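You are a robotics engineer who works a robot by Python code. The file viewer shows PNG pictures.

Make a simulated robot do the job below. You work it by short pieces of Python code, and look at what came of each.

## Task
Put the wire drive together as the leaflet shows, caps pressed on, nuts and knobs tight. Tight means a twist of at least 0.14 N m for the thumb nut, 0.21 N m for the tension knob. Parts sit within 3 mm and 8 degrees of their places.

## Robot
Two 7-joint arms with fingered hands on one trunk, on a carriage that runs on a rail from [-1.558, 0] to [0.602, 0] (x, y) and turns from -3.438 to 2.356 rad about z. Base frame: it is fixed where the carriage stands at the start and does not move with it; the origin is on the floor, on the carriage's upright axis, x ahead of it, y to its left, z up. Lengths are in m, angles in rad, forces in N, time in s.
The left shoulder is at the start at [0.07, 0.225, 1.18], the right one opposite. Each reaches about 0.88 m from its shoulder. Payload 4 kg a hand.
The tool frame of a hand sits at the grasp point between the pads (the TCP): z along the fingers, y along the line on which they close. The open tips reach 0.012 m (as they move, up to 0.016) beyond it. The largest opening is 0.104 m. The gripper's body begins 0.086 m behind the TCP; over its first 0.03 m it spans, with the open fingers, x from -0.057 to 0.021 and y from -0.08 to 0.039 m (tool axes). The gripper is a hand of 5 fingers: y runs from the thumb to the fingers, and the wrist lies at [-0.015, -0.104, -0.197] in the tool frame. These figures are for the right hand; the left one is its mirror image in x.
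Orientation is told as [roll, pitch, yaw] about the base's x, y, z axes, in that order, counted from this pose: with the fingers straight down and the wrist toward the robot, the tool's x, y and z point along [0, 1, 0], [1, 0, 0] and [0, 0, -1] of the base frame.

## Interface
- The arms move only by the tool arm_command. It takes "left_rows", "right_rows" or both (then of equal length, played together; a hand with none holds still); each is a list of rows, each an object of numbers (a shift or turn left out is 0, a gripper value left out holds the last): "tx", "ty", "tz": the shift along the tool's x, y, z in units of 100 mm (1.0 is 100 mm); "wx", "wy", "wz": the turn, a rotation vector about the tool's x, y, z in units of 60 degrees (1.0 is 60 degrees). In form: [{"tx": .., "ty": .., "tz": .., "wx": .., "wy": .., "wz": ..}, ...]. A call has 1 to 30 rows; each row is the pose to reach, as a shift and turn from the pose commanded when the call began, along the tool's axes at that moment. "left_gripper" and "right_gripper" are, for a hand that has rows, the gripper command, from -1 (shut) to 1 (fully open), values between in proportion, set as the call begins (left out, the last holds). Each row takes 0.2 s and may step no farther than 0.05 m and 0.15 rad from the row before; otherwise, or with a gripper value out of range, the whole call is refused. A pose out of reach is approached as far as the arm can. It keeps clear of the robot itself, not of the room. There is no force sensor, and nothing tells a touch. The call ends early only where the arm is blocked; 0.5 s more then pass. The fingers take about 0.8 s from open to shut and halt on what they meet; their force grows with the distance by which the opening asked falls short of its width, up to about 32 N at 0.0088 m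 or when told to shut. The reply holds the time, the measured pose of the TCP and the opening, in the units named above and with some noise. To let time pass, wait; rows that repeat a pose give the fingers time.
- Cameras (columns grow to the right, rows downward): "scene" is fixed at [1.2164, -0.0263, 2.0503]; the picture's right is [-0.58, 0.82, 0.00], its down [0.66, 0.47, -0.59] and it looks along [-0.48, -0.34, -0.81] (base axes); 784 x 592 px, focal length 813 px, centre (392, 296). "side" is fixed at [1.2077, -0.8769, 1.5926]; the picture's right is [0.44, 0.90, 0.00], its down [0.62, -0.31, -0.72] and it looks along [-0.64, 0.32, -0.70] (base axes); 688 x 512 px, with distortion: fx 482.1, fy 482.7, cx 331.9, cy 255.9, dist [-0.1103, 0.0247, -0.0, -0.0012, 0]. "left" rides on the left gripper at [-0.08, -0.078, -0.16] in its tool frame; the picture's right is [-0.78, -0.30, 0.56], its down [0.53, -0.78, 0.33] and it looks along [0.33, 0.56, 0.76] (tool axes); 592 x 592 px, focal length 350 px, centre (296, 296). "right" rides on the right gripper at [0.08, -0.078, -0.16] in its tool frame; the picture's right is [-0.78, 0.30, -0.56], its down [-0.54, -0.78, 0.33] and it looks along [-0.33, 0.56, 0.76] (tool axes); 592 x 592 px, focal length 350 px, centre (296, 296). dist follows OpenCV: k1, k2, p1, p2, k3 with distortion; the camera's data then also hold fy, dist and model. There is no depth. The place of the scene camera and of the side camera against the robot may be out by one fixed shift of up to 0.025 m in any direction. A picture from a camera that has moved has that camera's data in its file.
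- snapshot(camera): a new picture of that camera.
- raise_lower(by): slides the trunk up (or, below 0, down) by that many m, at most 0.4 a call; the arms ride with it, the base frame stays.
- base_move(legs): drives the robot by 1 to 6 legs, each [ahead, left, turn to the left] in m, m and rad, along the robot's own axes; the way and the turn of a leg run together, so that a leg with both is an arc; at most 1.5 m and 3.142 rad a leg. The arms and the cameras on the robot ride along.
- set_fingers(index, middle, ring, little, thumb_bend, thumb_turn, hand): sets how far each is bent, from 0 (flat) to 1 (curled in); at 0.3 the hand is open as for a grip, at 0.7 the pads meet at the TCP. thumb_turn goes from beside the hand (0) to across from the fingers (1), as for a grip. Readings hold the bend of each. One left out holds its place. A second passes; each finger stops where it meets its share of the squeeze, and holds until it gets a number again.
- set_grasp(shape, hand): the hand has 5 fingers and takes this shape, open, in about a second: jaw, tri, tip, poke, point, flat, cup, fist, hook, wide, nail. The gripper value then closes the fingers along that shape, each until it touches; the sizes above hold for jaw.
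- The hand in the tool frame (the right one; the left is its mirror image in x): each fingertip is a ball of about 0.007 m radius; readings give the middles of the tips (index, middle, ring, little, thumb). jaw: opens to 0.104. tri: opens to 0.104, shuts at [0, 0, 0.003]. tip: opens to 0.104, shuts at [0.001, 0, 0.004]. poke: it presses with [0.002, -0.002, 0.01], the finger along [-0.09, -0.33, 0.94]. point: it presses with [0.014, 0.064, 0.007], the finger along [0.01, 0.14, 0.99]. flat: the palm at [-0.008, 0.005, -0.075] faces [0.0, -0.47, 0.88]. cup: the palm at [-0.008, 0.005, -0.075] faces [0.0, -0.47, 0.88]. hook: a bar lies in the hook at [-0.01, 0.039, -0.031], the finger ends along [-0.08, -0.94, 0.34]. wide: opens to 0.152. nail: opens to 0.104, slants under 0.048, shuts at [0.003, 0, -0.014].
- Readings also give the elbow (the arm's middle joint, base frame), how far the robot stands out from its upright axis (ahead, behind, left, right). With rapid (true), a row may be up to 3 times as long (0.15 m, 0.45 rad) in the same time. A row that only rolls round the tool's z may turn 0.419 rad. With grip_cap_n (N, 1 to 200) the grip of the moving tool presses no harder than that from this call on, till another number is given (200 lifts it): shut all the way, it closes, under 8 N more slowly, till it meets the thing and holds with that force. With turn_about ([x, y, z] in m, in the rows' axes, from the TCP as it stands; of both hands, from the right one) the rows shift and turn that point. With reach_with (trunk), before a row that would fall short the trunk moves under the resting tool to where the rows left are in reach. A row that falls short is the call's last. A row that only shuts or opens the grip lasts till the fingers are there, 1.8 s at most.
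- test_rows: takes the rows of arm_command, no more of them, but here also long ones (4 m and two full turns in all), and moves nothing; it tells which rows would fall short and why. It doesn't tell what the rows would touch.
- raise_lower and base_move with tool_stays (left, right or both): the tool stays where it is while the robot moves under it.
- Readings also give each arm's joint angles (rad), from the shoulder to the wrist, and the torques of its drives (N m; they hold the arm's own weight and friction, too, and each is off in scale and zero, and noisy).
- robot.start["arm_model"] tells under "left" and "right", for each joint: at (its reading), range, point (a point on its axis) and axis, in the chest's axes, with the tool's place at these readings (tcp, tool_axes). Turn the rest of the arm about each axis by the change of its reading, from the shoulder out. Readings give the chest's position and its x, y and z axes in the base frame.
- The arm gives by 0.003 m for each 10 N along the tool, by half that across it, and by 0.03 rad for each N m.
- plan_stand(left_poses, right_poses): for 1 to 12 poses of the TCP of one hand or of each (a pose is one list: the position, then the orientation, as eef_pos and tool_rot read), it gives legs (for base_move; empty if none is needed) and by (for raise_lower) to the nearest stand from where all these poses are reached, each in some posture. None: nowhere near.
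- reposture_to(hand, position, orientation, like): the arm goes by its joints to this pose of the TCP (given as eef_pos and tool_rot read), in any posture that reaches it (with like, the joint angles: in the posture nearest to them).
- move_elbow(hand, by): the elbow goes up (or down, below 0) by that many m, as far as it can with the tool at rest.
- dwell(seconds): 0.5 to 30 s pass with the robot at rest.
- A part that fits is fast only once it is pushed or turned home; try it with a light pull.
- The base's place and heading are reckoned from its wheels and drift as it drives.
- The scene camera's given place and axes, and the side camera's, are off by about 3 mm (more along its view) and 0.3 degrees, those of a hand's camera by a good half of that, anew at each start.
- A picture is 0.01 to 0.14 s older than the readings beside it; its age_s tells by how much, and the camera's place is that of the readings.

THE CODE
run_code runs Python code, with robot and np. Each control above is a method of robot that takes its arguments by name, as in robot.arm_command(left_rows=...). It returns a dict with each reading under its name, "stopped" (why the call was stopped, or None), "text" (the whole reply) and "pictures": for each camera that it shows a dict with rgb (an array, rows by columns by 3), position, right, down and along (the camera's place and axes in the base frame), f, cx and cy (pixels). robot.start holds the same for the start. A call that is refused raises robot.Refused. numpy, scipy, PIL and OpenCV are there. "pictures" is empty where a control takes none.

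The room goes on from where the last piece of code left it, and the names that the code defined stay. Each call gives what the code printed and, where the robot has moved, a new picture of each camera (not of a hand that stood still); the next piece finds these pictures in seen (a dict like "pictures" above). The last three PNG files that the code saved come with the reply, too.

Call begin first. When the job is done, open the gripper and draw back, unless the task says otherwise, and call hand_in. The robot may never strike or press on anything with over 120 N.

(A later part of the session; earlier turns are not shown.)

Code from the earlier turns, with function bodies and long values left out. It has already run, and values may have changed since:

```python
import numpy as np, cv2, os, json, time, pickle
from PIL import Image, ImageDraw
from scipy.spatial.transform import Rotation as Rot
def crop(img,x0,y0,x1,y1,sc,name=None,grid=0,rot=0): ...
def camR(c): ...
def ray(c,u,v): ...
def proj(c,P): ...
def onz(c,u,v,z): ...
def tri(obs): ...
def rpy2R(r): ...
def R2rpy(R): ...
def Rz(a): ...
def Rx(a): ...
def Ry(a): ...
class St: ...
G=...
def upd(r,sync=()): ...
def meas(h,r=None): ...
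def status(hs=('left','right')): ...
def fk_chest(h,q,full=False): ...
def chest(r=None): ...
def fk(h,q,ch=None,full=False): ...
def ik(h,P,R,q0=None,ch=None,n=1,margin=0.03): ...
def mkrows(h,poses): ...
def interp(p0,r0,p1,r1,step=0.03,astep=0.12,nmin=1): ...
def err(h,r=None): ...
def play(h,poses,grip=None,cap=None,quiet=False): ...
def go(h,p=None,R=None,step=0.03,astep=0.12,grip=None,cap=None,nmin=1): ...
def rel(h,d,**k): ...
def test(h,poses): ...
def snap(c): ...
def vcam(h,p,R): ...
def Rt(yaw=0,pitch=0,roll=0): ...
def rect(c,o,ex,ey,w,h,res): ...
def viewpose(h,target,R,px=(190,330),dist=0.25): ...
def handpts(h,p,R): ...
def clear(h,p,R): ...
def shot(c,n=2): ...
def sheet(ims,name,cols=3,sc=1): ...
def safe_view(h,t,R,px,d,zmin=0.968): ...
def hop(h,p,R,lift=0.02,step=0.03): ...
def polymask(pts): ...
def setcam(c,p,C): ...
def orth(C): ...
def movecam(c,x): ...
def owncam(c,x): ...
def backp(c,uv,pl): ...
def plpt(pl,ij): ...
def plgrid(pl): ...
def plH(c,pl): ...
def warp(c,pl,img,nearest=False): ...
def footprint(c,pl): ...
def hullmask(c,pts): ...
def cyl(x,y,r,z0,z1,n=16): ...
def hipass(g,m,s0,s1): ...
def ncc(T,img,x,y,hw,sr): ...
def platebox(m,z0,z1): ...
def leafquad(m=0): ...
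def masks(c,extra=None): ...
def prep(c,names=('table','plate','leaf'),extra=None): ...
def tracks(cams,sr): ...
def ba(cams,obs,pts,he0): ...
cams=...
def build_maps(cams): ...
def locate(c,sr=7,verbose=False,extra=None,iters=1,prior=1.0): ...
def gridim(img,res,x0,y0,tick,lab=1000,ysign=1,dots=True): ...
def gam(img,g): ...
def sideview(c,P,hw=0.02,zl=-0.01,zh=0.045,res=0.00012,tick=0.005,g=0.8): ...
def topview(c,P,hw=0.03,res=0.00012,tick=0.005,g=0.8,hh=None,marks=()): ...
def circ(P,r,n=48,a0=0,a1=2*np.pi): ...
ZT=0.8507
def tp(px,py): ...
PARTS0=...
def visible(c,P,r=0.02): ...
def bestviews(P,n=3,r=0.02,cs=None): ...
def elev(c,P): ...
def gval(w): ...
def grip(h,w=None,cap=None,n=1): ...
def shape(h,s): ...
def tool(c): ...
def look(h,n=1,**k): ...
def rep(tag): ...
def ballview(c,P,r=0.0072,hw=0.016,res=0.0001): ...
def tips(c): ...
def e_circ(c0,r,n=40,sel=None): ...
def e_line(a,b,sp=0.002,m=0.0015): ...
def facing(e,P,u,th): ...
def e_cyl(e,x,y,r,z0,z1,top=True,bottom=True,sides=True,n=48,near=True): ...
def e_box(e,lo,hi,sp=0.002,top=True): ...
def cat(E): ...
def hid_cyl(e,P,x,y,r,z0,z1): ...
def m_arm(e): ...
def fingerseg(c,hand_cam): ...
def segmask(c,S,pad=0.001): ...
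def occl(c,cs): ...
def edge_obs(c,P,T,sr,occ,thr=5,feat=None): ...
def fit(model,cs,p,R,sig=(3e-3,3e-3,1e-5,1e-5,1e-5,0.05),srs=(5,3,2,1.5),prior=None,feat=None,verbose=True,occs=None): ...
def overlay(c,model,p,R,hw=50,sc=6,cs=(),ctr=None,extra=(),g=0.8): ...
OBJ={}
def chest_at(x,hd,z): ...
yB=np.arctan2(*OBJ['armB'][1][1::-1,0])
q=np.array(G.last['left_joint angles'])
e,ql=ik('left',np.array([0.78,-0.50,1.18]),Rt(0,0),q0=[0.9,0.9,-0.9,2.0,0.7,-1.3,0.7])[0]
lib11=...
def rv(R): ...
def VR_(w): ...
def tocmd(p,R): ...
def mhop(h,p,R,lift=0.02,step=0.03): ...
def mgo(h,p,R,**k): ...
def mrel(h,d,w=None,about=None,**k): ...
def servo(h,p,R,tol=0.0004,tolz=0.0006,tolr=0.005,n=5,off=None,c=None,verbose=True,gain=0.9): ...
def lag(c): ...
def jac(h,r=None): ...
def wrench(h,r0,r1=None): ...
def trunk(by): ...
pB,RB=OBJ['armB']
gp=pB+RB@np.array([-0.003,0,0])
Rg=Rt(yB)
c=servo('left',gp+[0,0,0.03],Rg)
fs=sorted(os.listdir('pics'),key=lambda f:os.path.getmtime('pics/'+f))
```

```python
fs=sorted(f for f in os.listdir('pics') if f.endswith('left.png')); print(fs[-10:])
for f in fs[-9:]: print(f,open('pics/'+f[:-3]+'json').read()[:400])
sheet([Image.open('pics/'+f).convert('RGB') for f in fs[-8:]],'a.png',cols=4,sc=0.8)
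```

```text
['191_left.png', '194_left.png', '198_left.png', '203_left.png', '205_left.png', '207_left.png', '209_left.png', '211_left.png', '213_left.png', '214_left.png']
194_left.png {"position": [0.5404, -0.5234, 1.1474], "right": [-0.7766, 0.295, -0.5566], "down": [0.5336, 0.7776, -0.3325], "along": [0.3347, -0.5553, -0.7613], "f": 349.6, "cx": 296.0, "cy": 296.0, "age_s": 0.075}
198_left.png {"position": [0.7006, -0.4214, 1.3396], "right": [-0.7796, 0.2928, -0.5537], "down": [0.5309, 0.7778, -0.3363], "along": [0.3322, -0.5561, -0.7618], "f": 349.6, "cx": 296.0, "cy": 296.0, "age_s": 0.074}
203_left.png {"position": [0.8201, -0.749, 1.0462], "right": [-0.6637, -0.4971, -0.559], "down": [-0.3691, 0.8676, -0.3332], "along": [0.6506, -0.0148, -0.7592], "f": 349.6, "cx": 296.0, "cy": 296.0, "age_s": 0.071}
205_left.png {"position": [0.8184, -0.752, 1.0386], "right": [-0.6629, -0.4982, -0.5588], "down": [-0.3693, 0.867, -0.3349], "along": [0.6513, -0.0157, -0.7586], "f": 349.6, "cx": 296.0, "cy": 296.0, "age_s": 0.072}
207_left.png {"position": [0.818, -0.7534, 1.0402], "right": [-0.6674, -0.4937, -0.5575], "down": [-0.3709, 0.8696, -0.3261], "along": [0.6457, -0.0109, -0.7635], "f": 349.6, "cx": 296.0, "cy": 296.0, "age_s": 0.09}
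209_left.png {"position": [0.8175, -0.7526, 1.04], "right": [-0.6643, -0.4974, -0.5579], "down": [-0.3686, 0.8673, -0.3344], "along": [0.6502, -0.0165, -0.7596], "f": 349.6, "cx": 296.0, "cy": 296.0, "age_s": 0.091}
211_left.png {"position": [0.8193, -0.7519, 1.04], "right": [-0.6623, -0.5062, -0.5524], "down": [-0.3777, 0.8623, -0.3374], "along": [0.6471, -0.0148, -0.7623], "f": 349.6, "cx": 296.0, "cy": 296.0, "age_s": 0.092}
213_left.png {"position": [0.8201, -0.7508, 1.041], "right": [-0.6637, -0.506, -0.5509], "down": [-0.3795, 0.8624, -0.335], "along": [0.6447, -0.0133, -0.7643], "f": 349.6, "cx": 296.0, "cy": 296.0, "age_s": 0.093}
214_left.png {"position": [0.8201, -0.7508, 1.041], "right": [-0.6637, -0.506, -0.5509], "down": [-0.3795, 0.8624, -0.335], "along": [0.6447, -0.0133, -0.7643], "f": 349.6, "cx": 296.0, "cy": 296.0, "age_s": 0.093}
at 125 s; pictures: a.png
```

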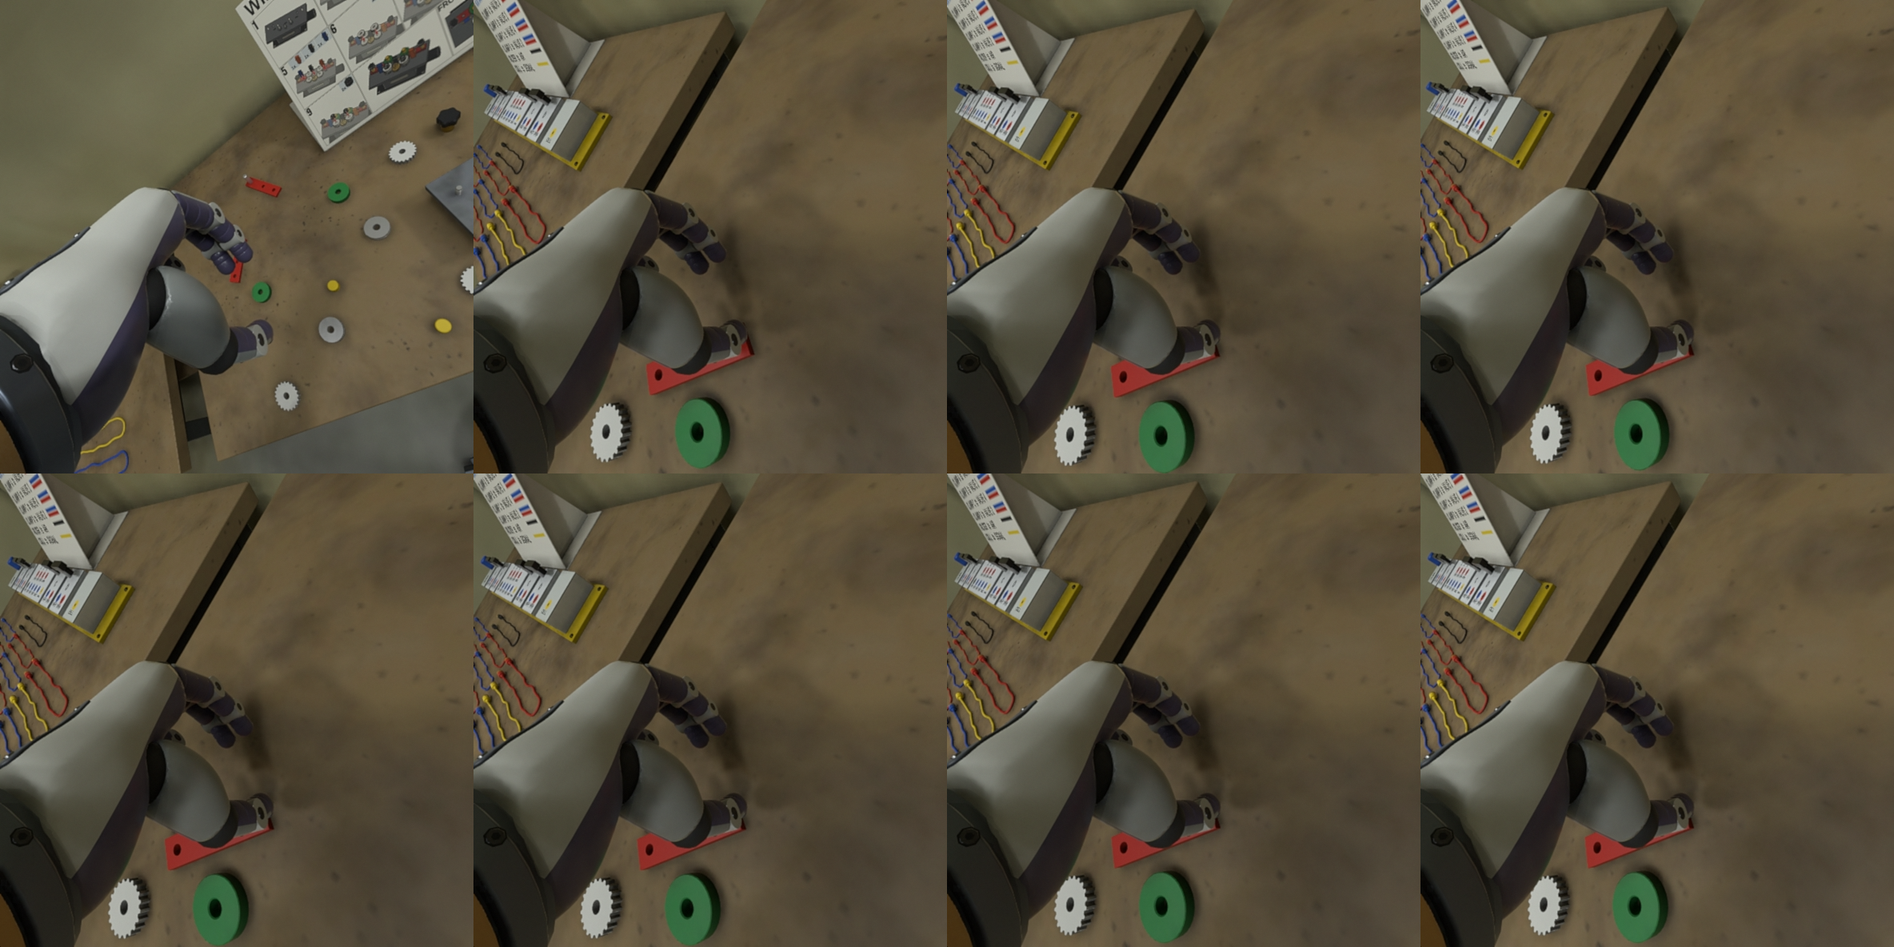

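```python
H=onz(c,221,468,ZT+0.007); A=onz(c,212,492,ZT+0.007); B=onz(c,338,441,ZT+0.007); print(H,A,B)
d=A-B; yaw=np.arctan2(d[1],d[0]); print(np.degrees(yaw))
p_=H-Rz(yaw)@np.array([0.032,0,0.007]); pn,Rn=fit(m_arm,[c],p_,Rz(yaw))
print('pin',pn+Rn@[-0.0398,0,0],'tips',tips(c))
overlay(c,m_arm,pn,Rn,hw=100,sc=5).save('a.png')
print(sorted(f for f in os.listdir('pics') if f[:3]>='195' and f[:3]<='204'))
s_=seen['scene']['rgb']; crop(s_,80,340,240,480,6,'b.png')
for k in('armA','armB'):
    P=OBJ[k][0]+OBJ[k][1]@[-0.0398,0,0]
    sheet([sideview(cams[i],P,zh=0.06,zl=-0.015) for i in(11,12,13,4,6)],'c.png',cols=5)
```

```text
[ 0.956  -0.6334  0.8577] [ 0.9525 -0.6185  0.8577] [ 0.897  -0.6977  0.8577]
54.99734551212464
fit p [ 0.939  -0.659   0.8507] rv deg [-0.    0.   55.45] n/med [(56, 0.25)]
pin [ 0.9165 -0.6918  0.8507] tips [[ 0.9446 -0.7465  0.8763]
 [ 0.9549 -0.7315  0.8771]
 [ 0.9334 -0.6984  0.9361]
 [ 0.9395 -0.6887  0.9434]
 [ 0.9022 -0.7086  0.8775]]
['198_left.json', '198_left.png', '198_right.json', '198_right.png', '198_scene.json', '198_scene.png', '198_side.json', '198_side.png', '203_left.json', '203_left.png']
at 125 s; pictures: a.png, b.png, c.png
```

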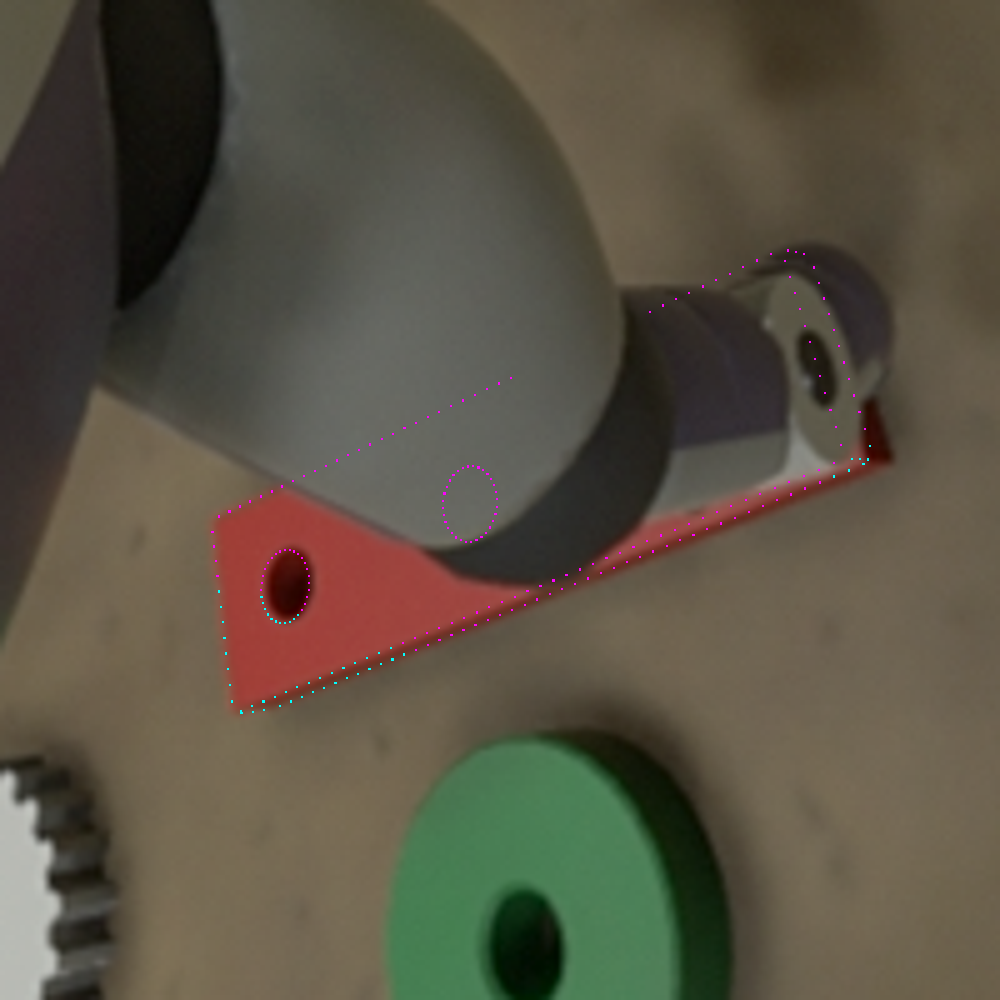

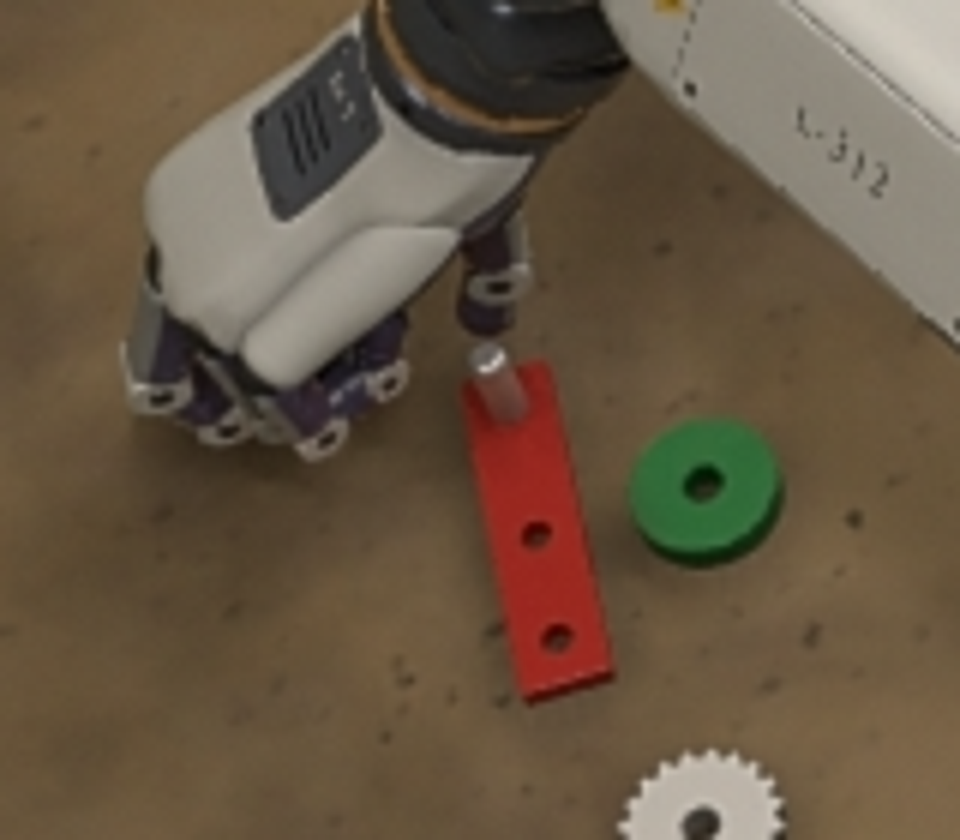

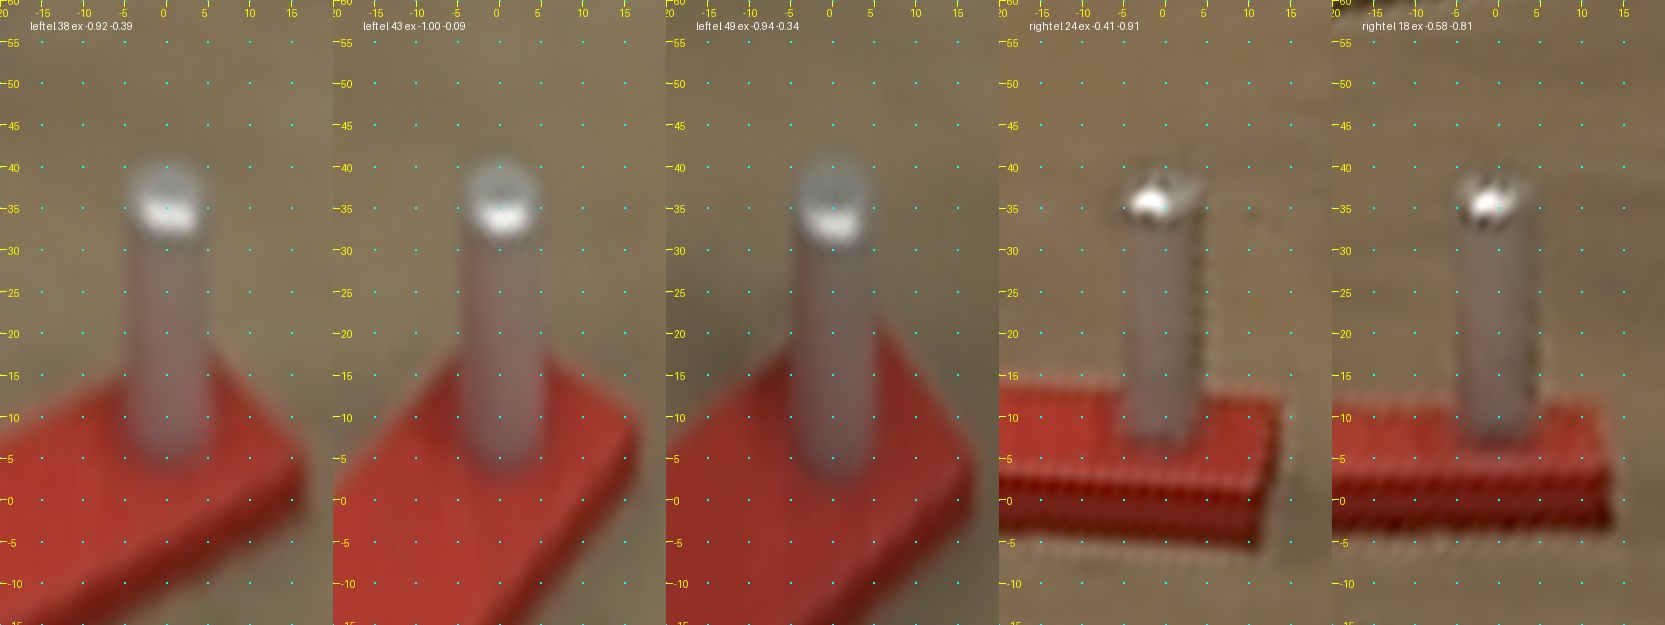

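```python
rel('left',[0,0,0.05],step=0.012)
c1=look('left',2,verbose=True)
yB=np.radians(55.5); Rg=Rt(yB); gp=pn+Rn@np.array([0.022,0,0])
go('left',gp+[0,0,0.075],Rg,step=0.015)
c2=look('left',2,verbose=True)
OBJ['armB']=fit(m_arm,[c2],pn,Rn)
def m_disc(R,h,rb,bottom=True,top=True):
    def m(e):
        return cat(e_cyl(e,0,0,R,0,h,bottom=bottom,top=top,sides=bottom)+([e_circ((0,0,h),rb,28)] if rb else []))
    return m
m_green=m_disc(0.0195,0.012,0.0054)
DS=(3e-3,3e-3,1e-5,1e-5,1e-5,1e-5)
OBJ['greenA']=fit(m_green,[c2],PARTS0['greenA'],np.eye(3),sig=DS); fit(m_green,[cams[13],cams[12]],PARTS0['greenA'],np.eye(3),sig=DS)
sheet([overlay(c2,m_arm,*OBJ['armB'],hw=90,sc=5),overlay(c2,m_green,*OBJ['greenA'],hw=90,sc=5)],'a.png')
```

```text
locate left {'table': 85} med 0.291 inl 65 dx mm [-0.4  1.   0.6 -1.1 -0.   0.2]
locate left {'table': 93} med 0.266 inl 82 dx mm [-0.9  2.8  0.4 -1.7  0.2 -1.4]
fit p [ 0.9379 -0.6598  0.8507] rv deg [-0.    0.   54.55] n/med [(206, 0.16)]
fit p [ 0.9009 -0.6324  0.8507] rv deg [ 0. -0. -0.] n/med [(100, 0.27)]
fit p [ 0.9011 -0.6321  0.8507] rv deg [-0. -0.  0.] n/med [(108, 0.29), (110, 0.22)]
at 128 s; pictures: scene, left, side, a.png
```

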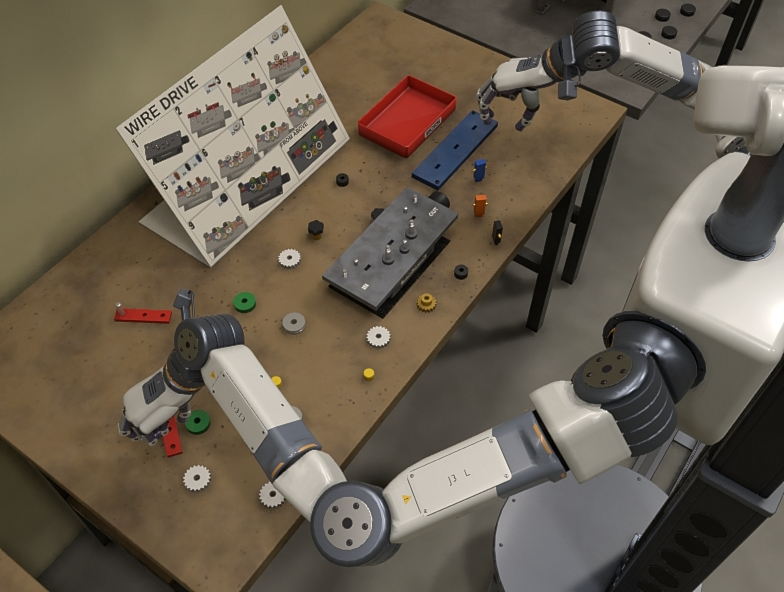

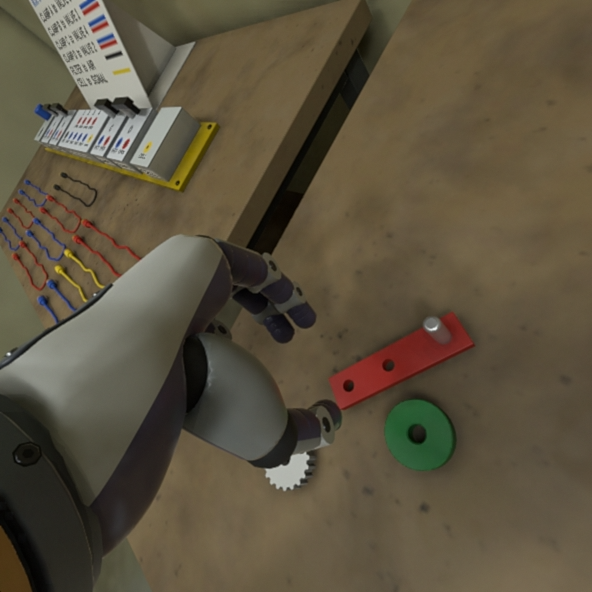

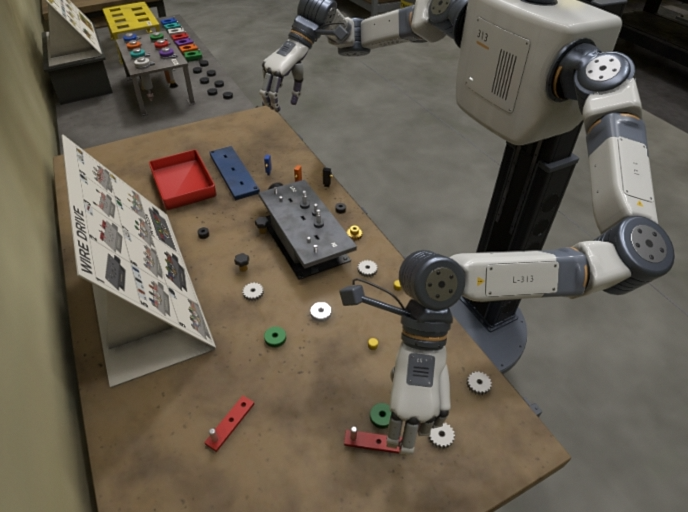

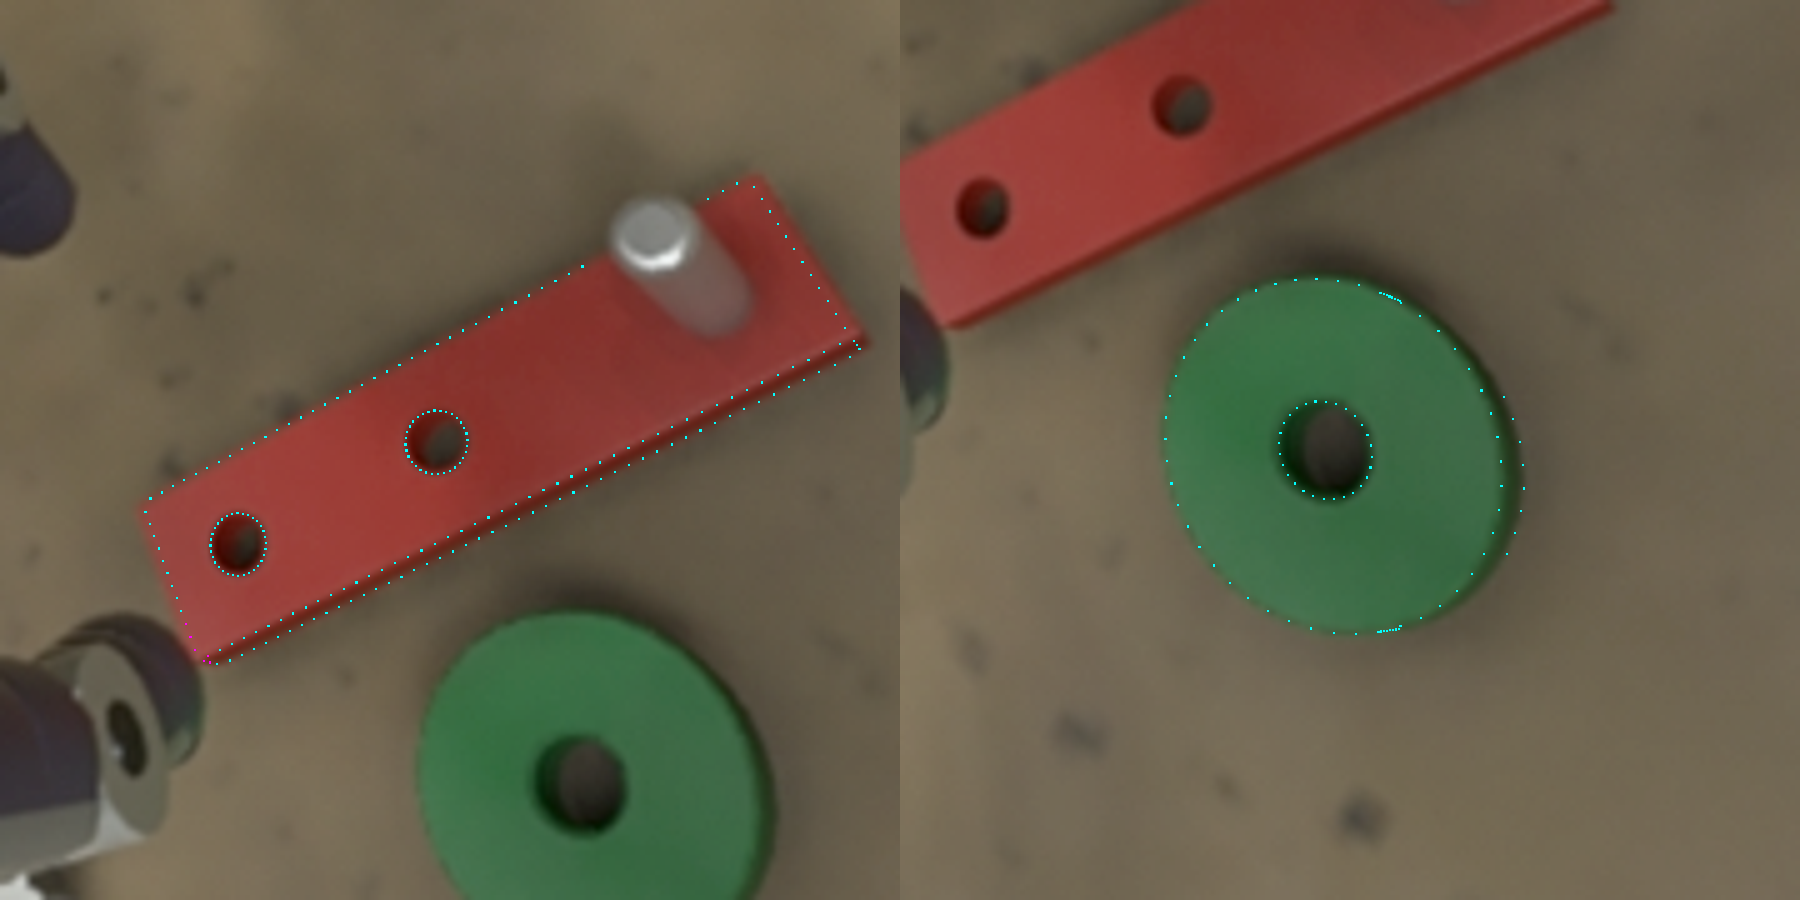

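```python
def m_arm(e):
    P,T=cat(e_box(e,(-0.0531,-0.012,0),(0.0447,0.012,0.007))+[e_circ((0,0,0.007),0.0042,32),e_circ((0.032,0,0.007),0.0042,32)])
    k=~hid_cyl(e,P,-0.0398,0,0.0065,0.007,0.038); return P[k],T[k]
OBJ['armB']=fit(m_arm,[c2],pn,Rn); pB,RB=OBJ['armB']; yB=np.arctan2(RB[1,0],RB[0,0]); Rg=Rt(yB); gp=pB+RB@np.array([0.022,0,0])
grip('left',0.034)
mgo('left',gp+[0,0,0.030],Rg,step=0.01)
c=servo('left',gp+[0,0,0.028],Rg,tol=0.0007,tolz=0.001,tolr=0.012,n=3)
pp=fit(m_arm,[c],pB,RB)
if np.linalg.norm(pp[0]-pB)<0.002 and G.fitq[0][0]>60:
    mrel('left',[0,0,-0.011],step=0.004); r0=G.last; c=look('left'); print(tool(c)[0]-gp,lag(c))
    for k in range(4):
        mrel('left',[0,0,-0.0015]); c=look('left'); print((tool(c)[0]-gp)*1000,lag(c)[0],wrench('left',r0).round(2),G.last['left_gripper_width'])
print(G.last['left_fingertips'])
overlay(c,m_arm,*pp,hw=90,sc=6).save('a.png')
```

```text
fit p [ 0.9378 -0.6598  0.8507] rv deg [-0.   -0.   54.53] n/med [(223, 0.15)]
servo left it 1 err mm [ 0.48 -0.41 -0.28] mrad [-2.6 -1.5  2.7]
fit p [ 0.9379 -0.6598  0.8507] rv deg [-0.   -0.   54.47] n/med [(200, 0.14)]
[ 0.0006 -0.0005  0.0176] (array([1.6279, 0.5659, 1.6077]), array([-1.8824,  0.4582,  2.7325]))
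[ 0.5435 -0.5739 15.0511] [1.591  0.488  0.5689] [-0.27 -0.33 -0.53 -0.01 -0.02  0.1 ] 0.0338
[ 0.4938 -0.495  14.1462] [1.5413 0.5668 1.164 ] [-1.24 -1.99 -1.71  0.31 -0.34  0.3 ] 0.0338
[ 0.4293  0.3808 13.1588] [1.4768 1.4426 1.6766] [-0.34  2.65  0.7  -0.51  0.03 -0.17] 0.0338
[ 0.2416  0.4937 12.2616] [1.2892 1.5555 2.2794] [-1.65 -1.27 -1.33  0.28 -0.27  0.29] 0.0338
[[-0.0094, 0.0245, 0.0038], [0.0095, 0.0235, 0.0045], [0.0244, -0.0069, -0.0555], [0.0368, -0.0085, -0.0616], [0.0005, -0.0254, 0.0031]]
at 134 s; pictures: scene, left, side, a.png
```

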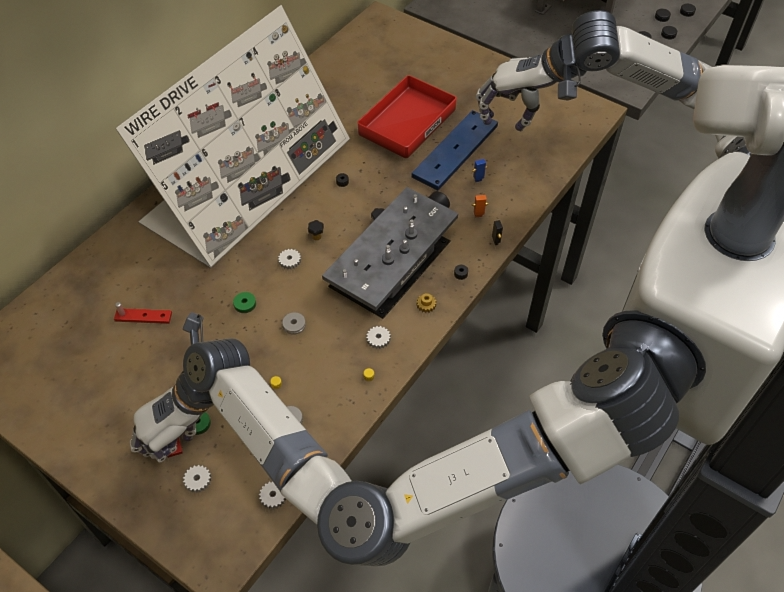

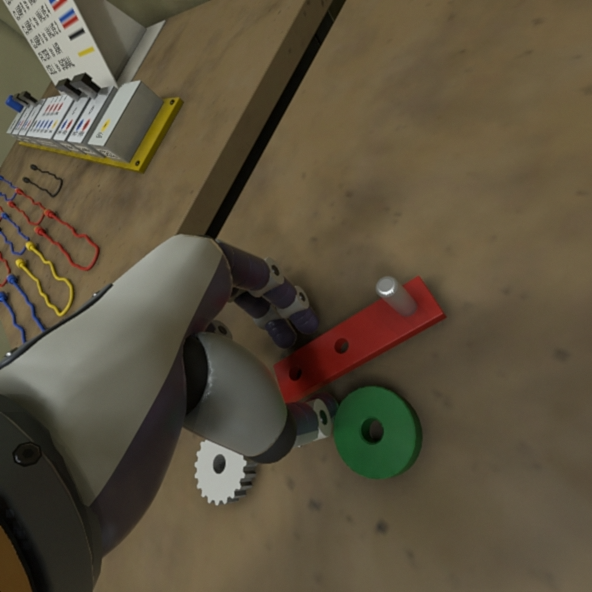

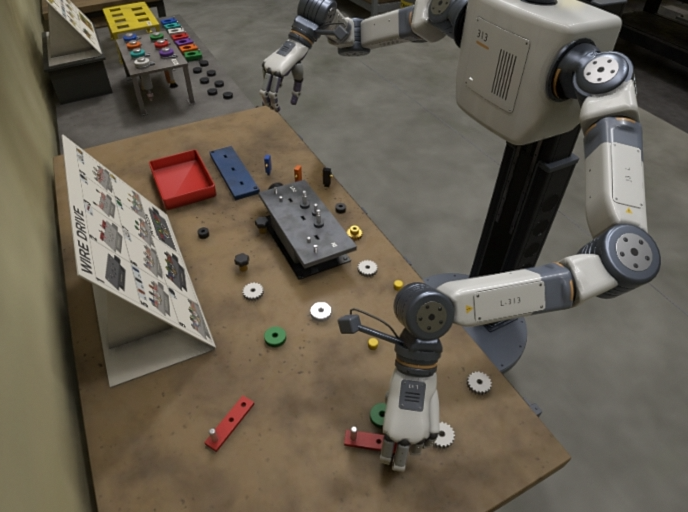

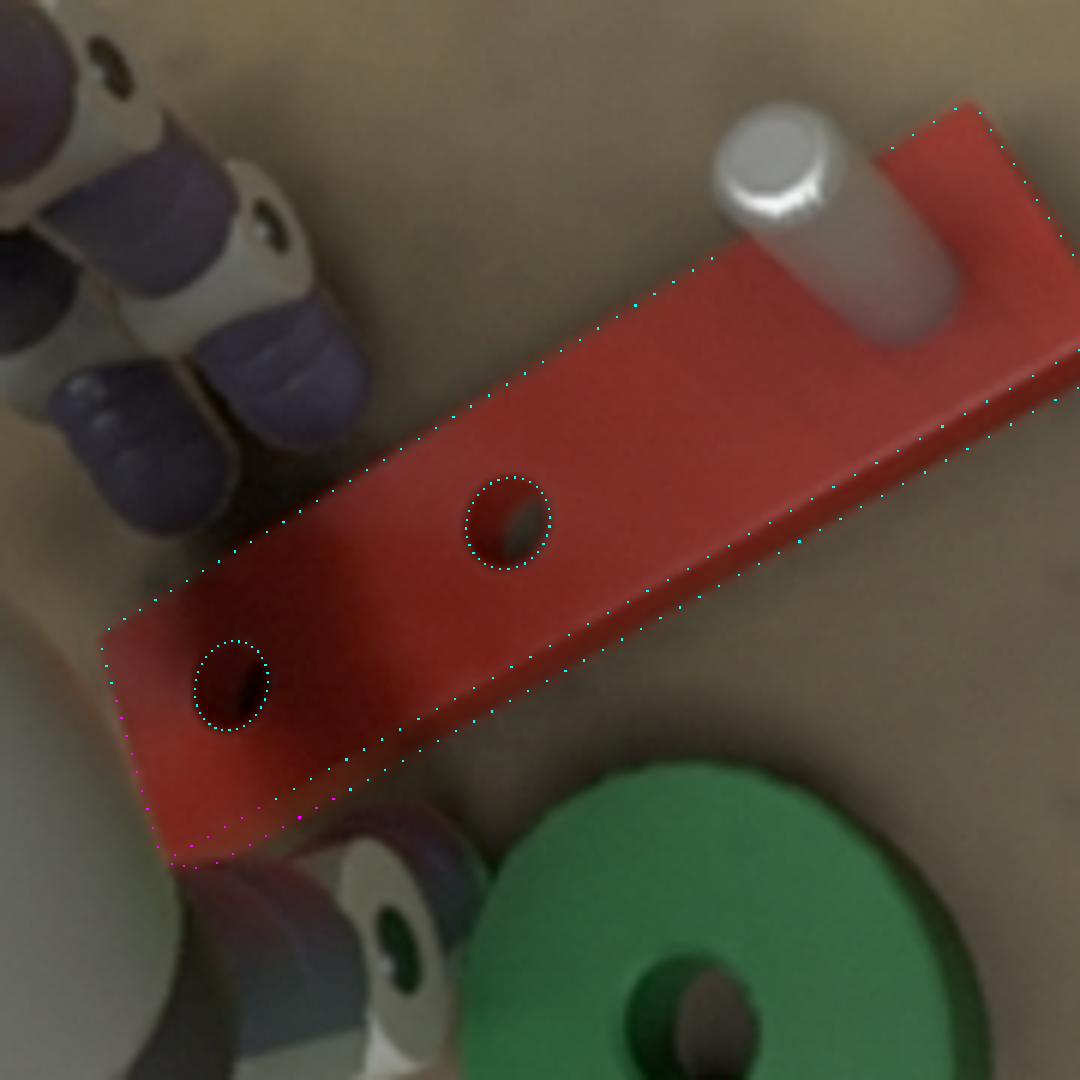

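```python
def force(h,r0,r1=None):
    "force only, taken as acting at the TCP"
    r1=r1 or G.last; d=np.array(r1[h+'_joint torques'])-np.array(r0[h+'_joint torques']); W=np.array([1,1,1.5,1.5,5,5,8.])
    return np.linalg.lstsq(jac(h,r1)[:3].T*W[:,None],d*W,rcond=None)[0]
mrel('left',[0,0,-0.0012]); c=look('left'); print((tool(c)[0]-gp)*1000,lag(c)[0],force('left',r0).round(2),G.last['left_gripper_width'])
r=grip('left',None,cap=14); c=look('left',2); print((tool(c)[0]-gp)*1000,lag(c)[0],force('left',r0).round(2),G.last['left_gripper_width'],G.last['left_fingertips'])
pp=fit(m_arm,[c],pB,RB); 
overlay(c,m_arm,*pp,hw=90,sc=6).save('a.png'); print(r['text'][:200])
```

```text
[ 0.1961  0.5377 12.1777] [1.2436 1.5995 3.3955] [-1.06  0.46 -2.97] 0.0339
[-0.101   0.4214 12.4646] [0.9465 1.4832 3.6824] [-1.11  1.06 -3.48] 0.0212 [[-0.0086, 0.0171, 0.0041], [0.0072, 0.016, 0.0048], [0.0244, -0.0069, -0.0555], [0.0368, -0.0085, -0.0616], [-0.0003, -0.0209, 0.0029]]
fit p [ 0.9369 -0.6591  0.8507] rv deg [-0.   -0.   56.26] n/med [(161, 0.16)]
time: 135.2
left_eef_pos: [0.9509, -0.6413, 0.8625]
left_tool_rot: [-0.004, -0.005, -0.614]
left_gripper_width: 0.0212
left_shape: tri
left_bend: [0.62, 0.63, 0.95, 0.96, 0.6, 1.0]
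left_fingertips: [[
at 135 s; pictures: scene, left, side, a.png
```

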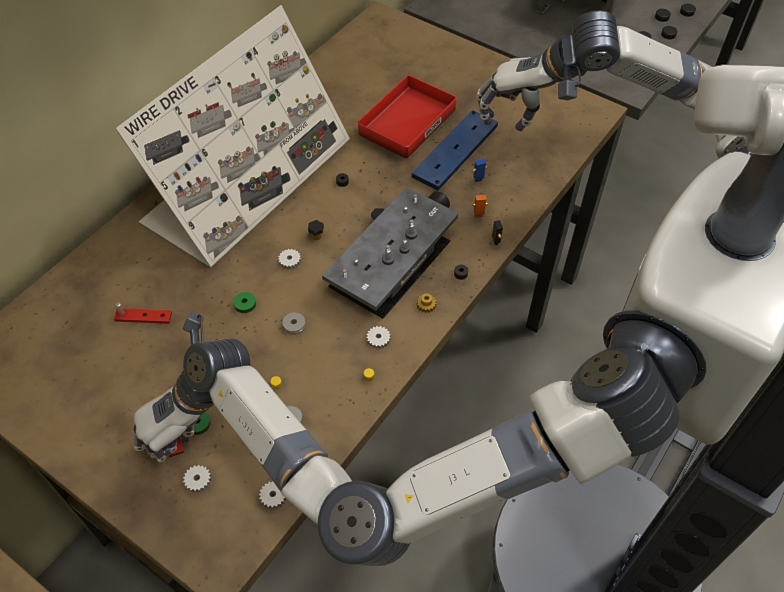

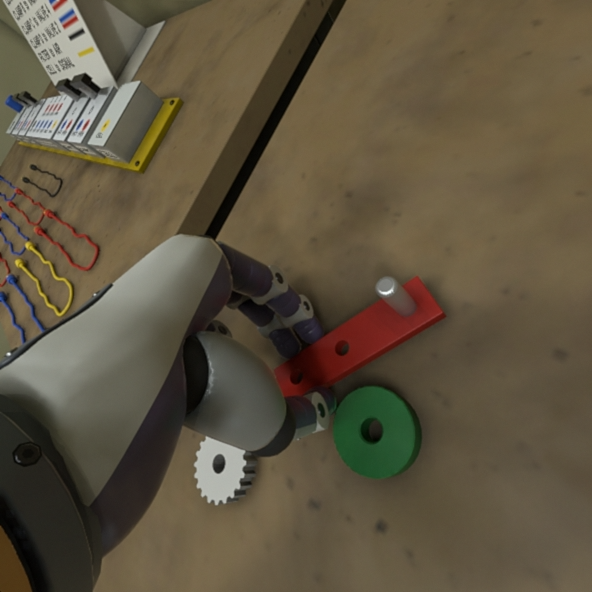

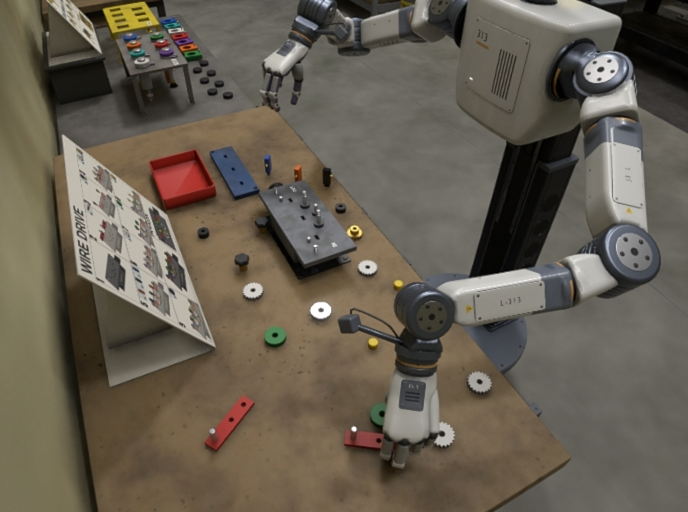

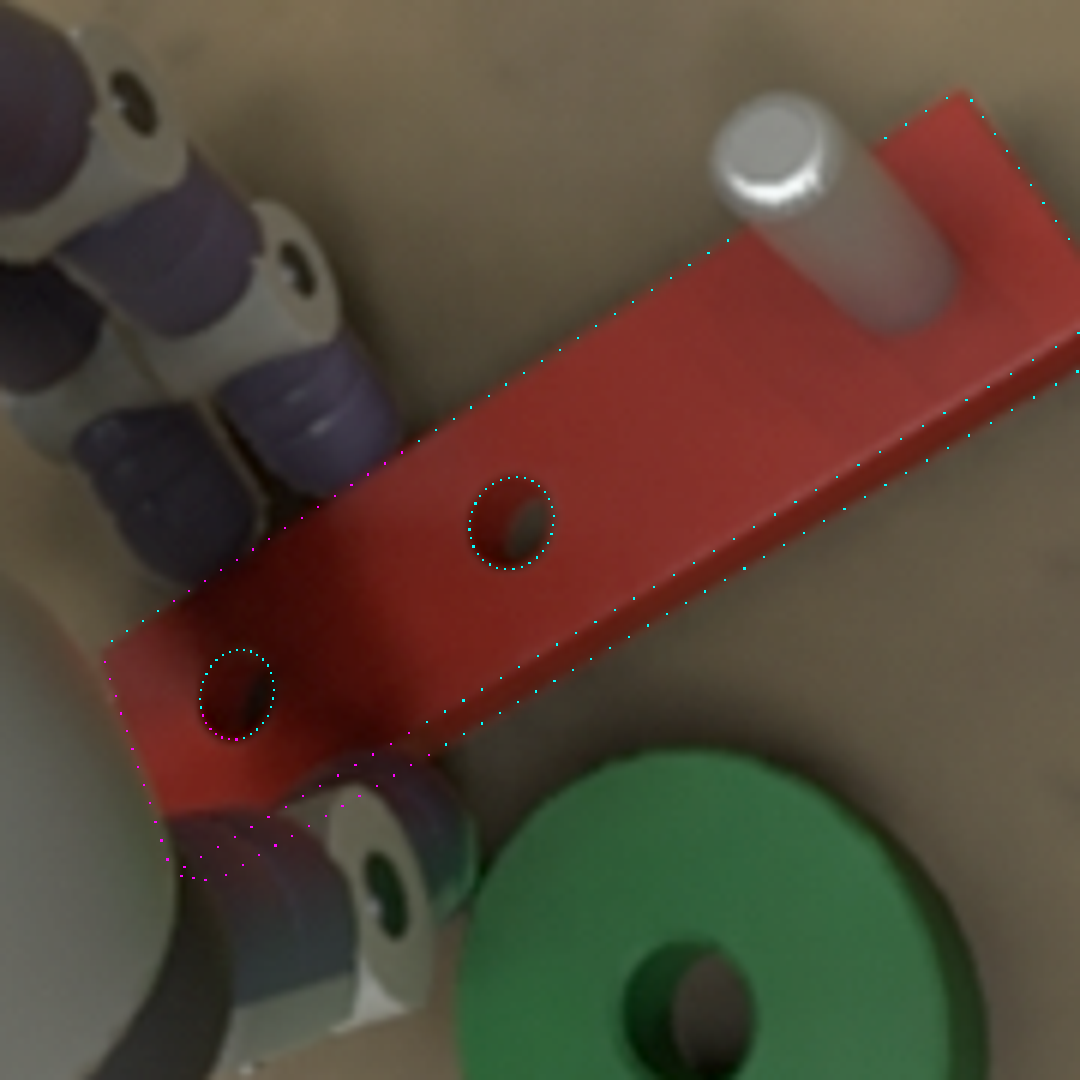

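```python
def inhand(c,p,R):
    pt,Rt_=tool(c); return Rt_.T@(p-pt),Rt_.T@R
def fromhand(c,ih):
    pt,Rt_=tool(c); return pt+Rt_@ih[0],Rt_@ih[1]
def pinedges(e):
    return e_cyl(e,-0.0398,0,0.0049,0.009,0.034,top=False,bottom=False)+[e_circ((-0.0398,0,0.038),0.0033,20)]
def m_arm2(e):
    return cat([m_arm(e)]+pinedges(e))
IH=inhand(c,*pp); print(IH)
S6=(2e-3,2e-3,2e-3,0.1,0.1,0.1)
fit(m_arm2,[c],*pp,sig=S6)
mrel('left',[0,0,0.014],step=0.004); c=look('left',2)
pp=fit(m_arm2,[c],*fromhand(c,IH),sig=S6,srs=(8,5,3,2,1.5)); print(inhand(c,*pp),G.last['left_gripper_width'])
overlay(c,m_arm2,*pp,hw=90,sc=6).save('a.png')
```

```text
(array([-0.0222, -0.001 ,  0.0126]), array([[ 0.9996, -0.0276, -0.004 ],
       [-0.0276, -0.9996,  0.0031],
       [-0.0041, -0.003 , -1.    ]]))
fit p [ 0.9366 -0.6591  0.8512] rv deg [-0.26 -0.4  56.48] n/med [(213, 0.16)]
fit p [ 0.9356 -0.6571  0.8613] rv deg [12.66  0.27 59.73] n/med [(49, 0.6)]
(array([-0.021 , -0.0033,  0.0129]), array([[ 0.9962, -0.0848,  0.0219],
       [-0.0876, -0.9715,  0.2204],
       [ 0.0026, -0.2214, -0.9752]])) 0.0136
at 137 s; pictures: scene, left, side, a.png
```

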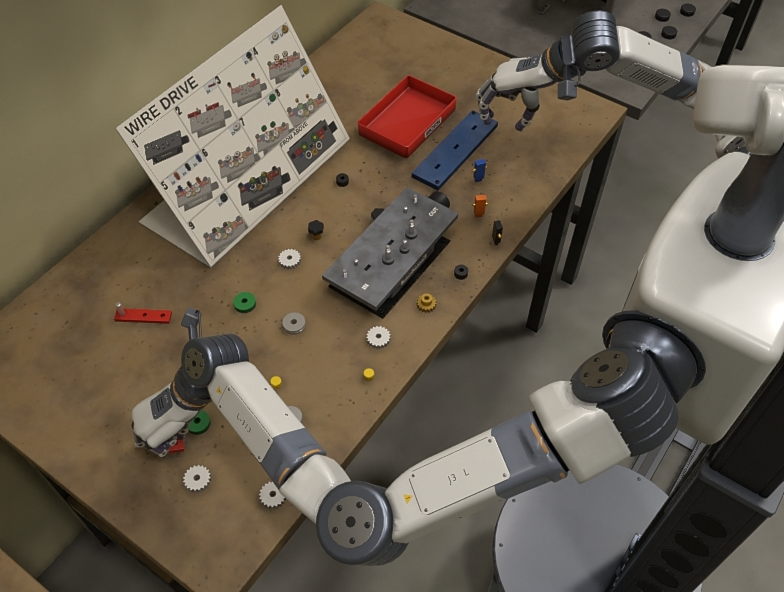

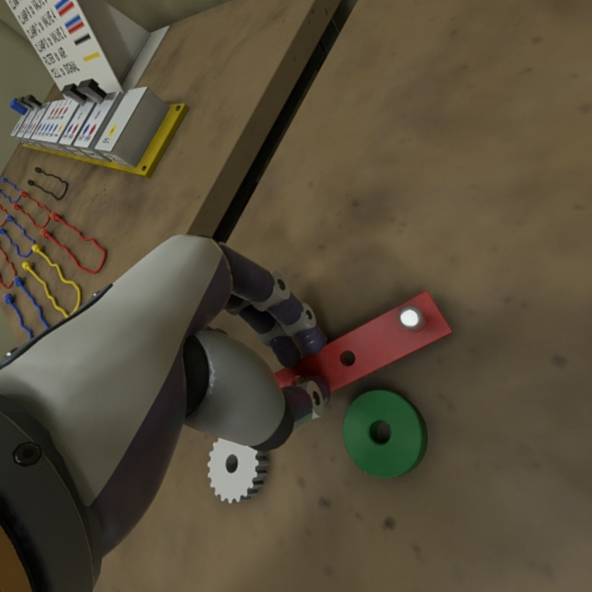

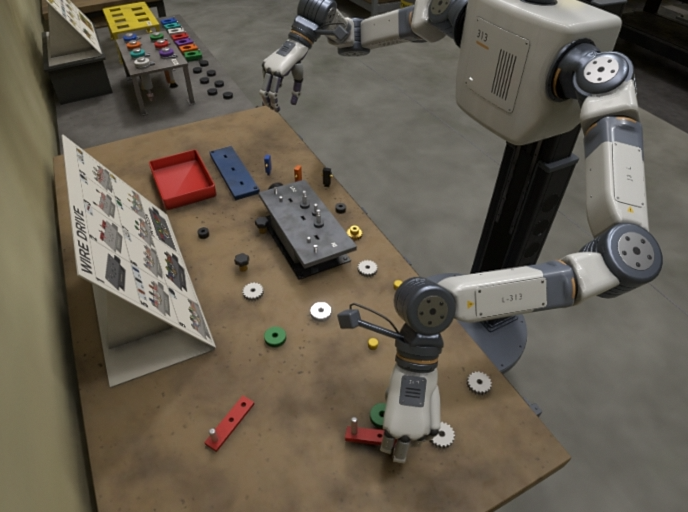

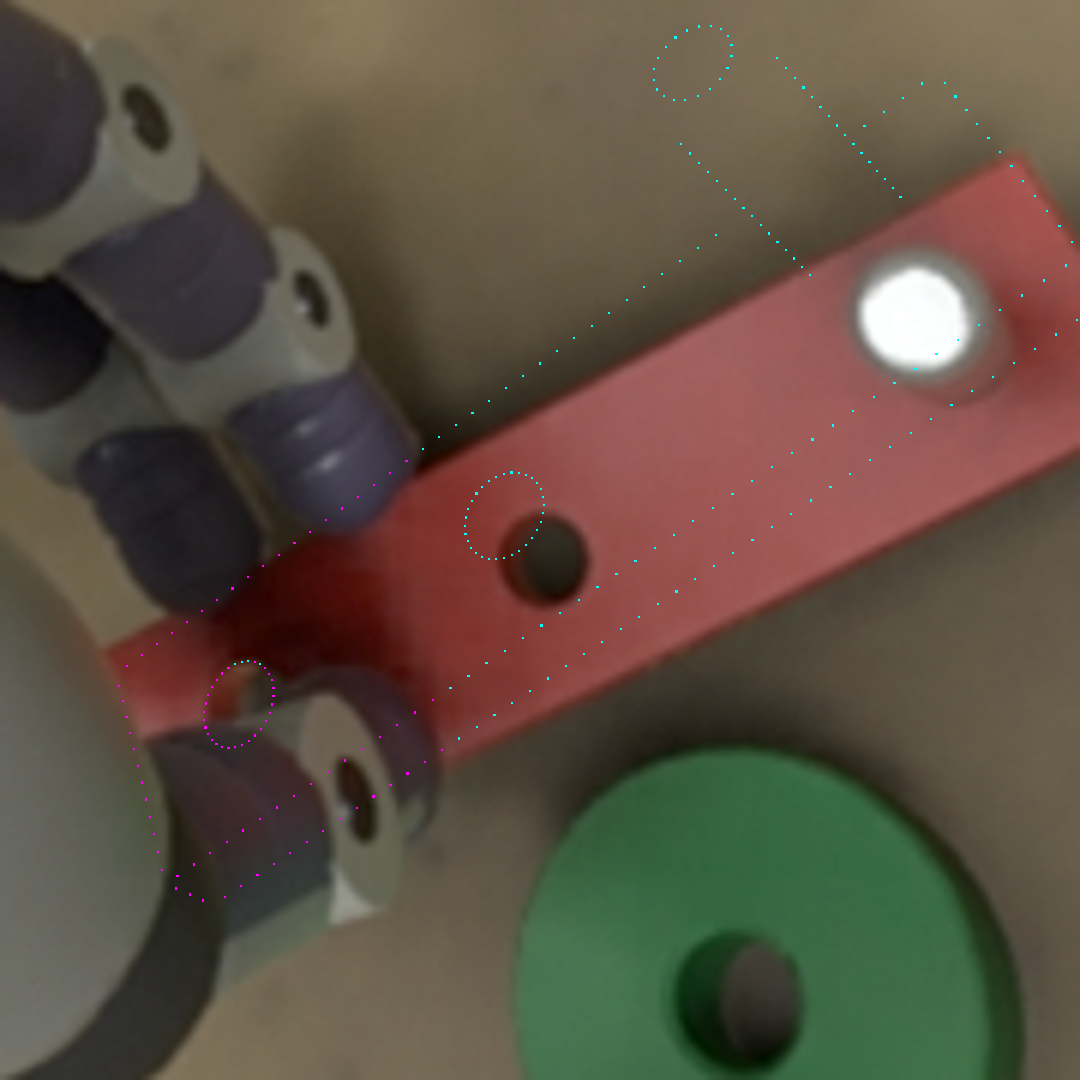

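```python
mrel('left',[0,0,-0.004],step=0.002)
grip('left',0.018); grip('left',0.024); grip('left',0.033)
c=look('left',2); print(tool(c)[0]-gp,G.last['left_gripper_width'])
pp=fit(m_arm2,[c],pB,RB,sig=(5e-3,5e-3,1e-5,1e-5,1e-5,0.1),srs=(10,7,5,3,2,1.5))
overlay(c,m_arm2,*pp,hw=100,sc=5).save('a.png')
```

```text
[-0.0002 -0.0001  0.02  ] 0.0323
fit p [ 0.9382 -0.6596  0.8507] rv deg [-0.   -0.   50.44] n/med [(74, 0.45)]
at 140 s; pictures: scene, left, side, a.png
```

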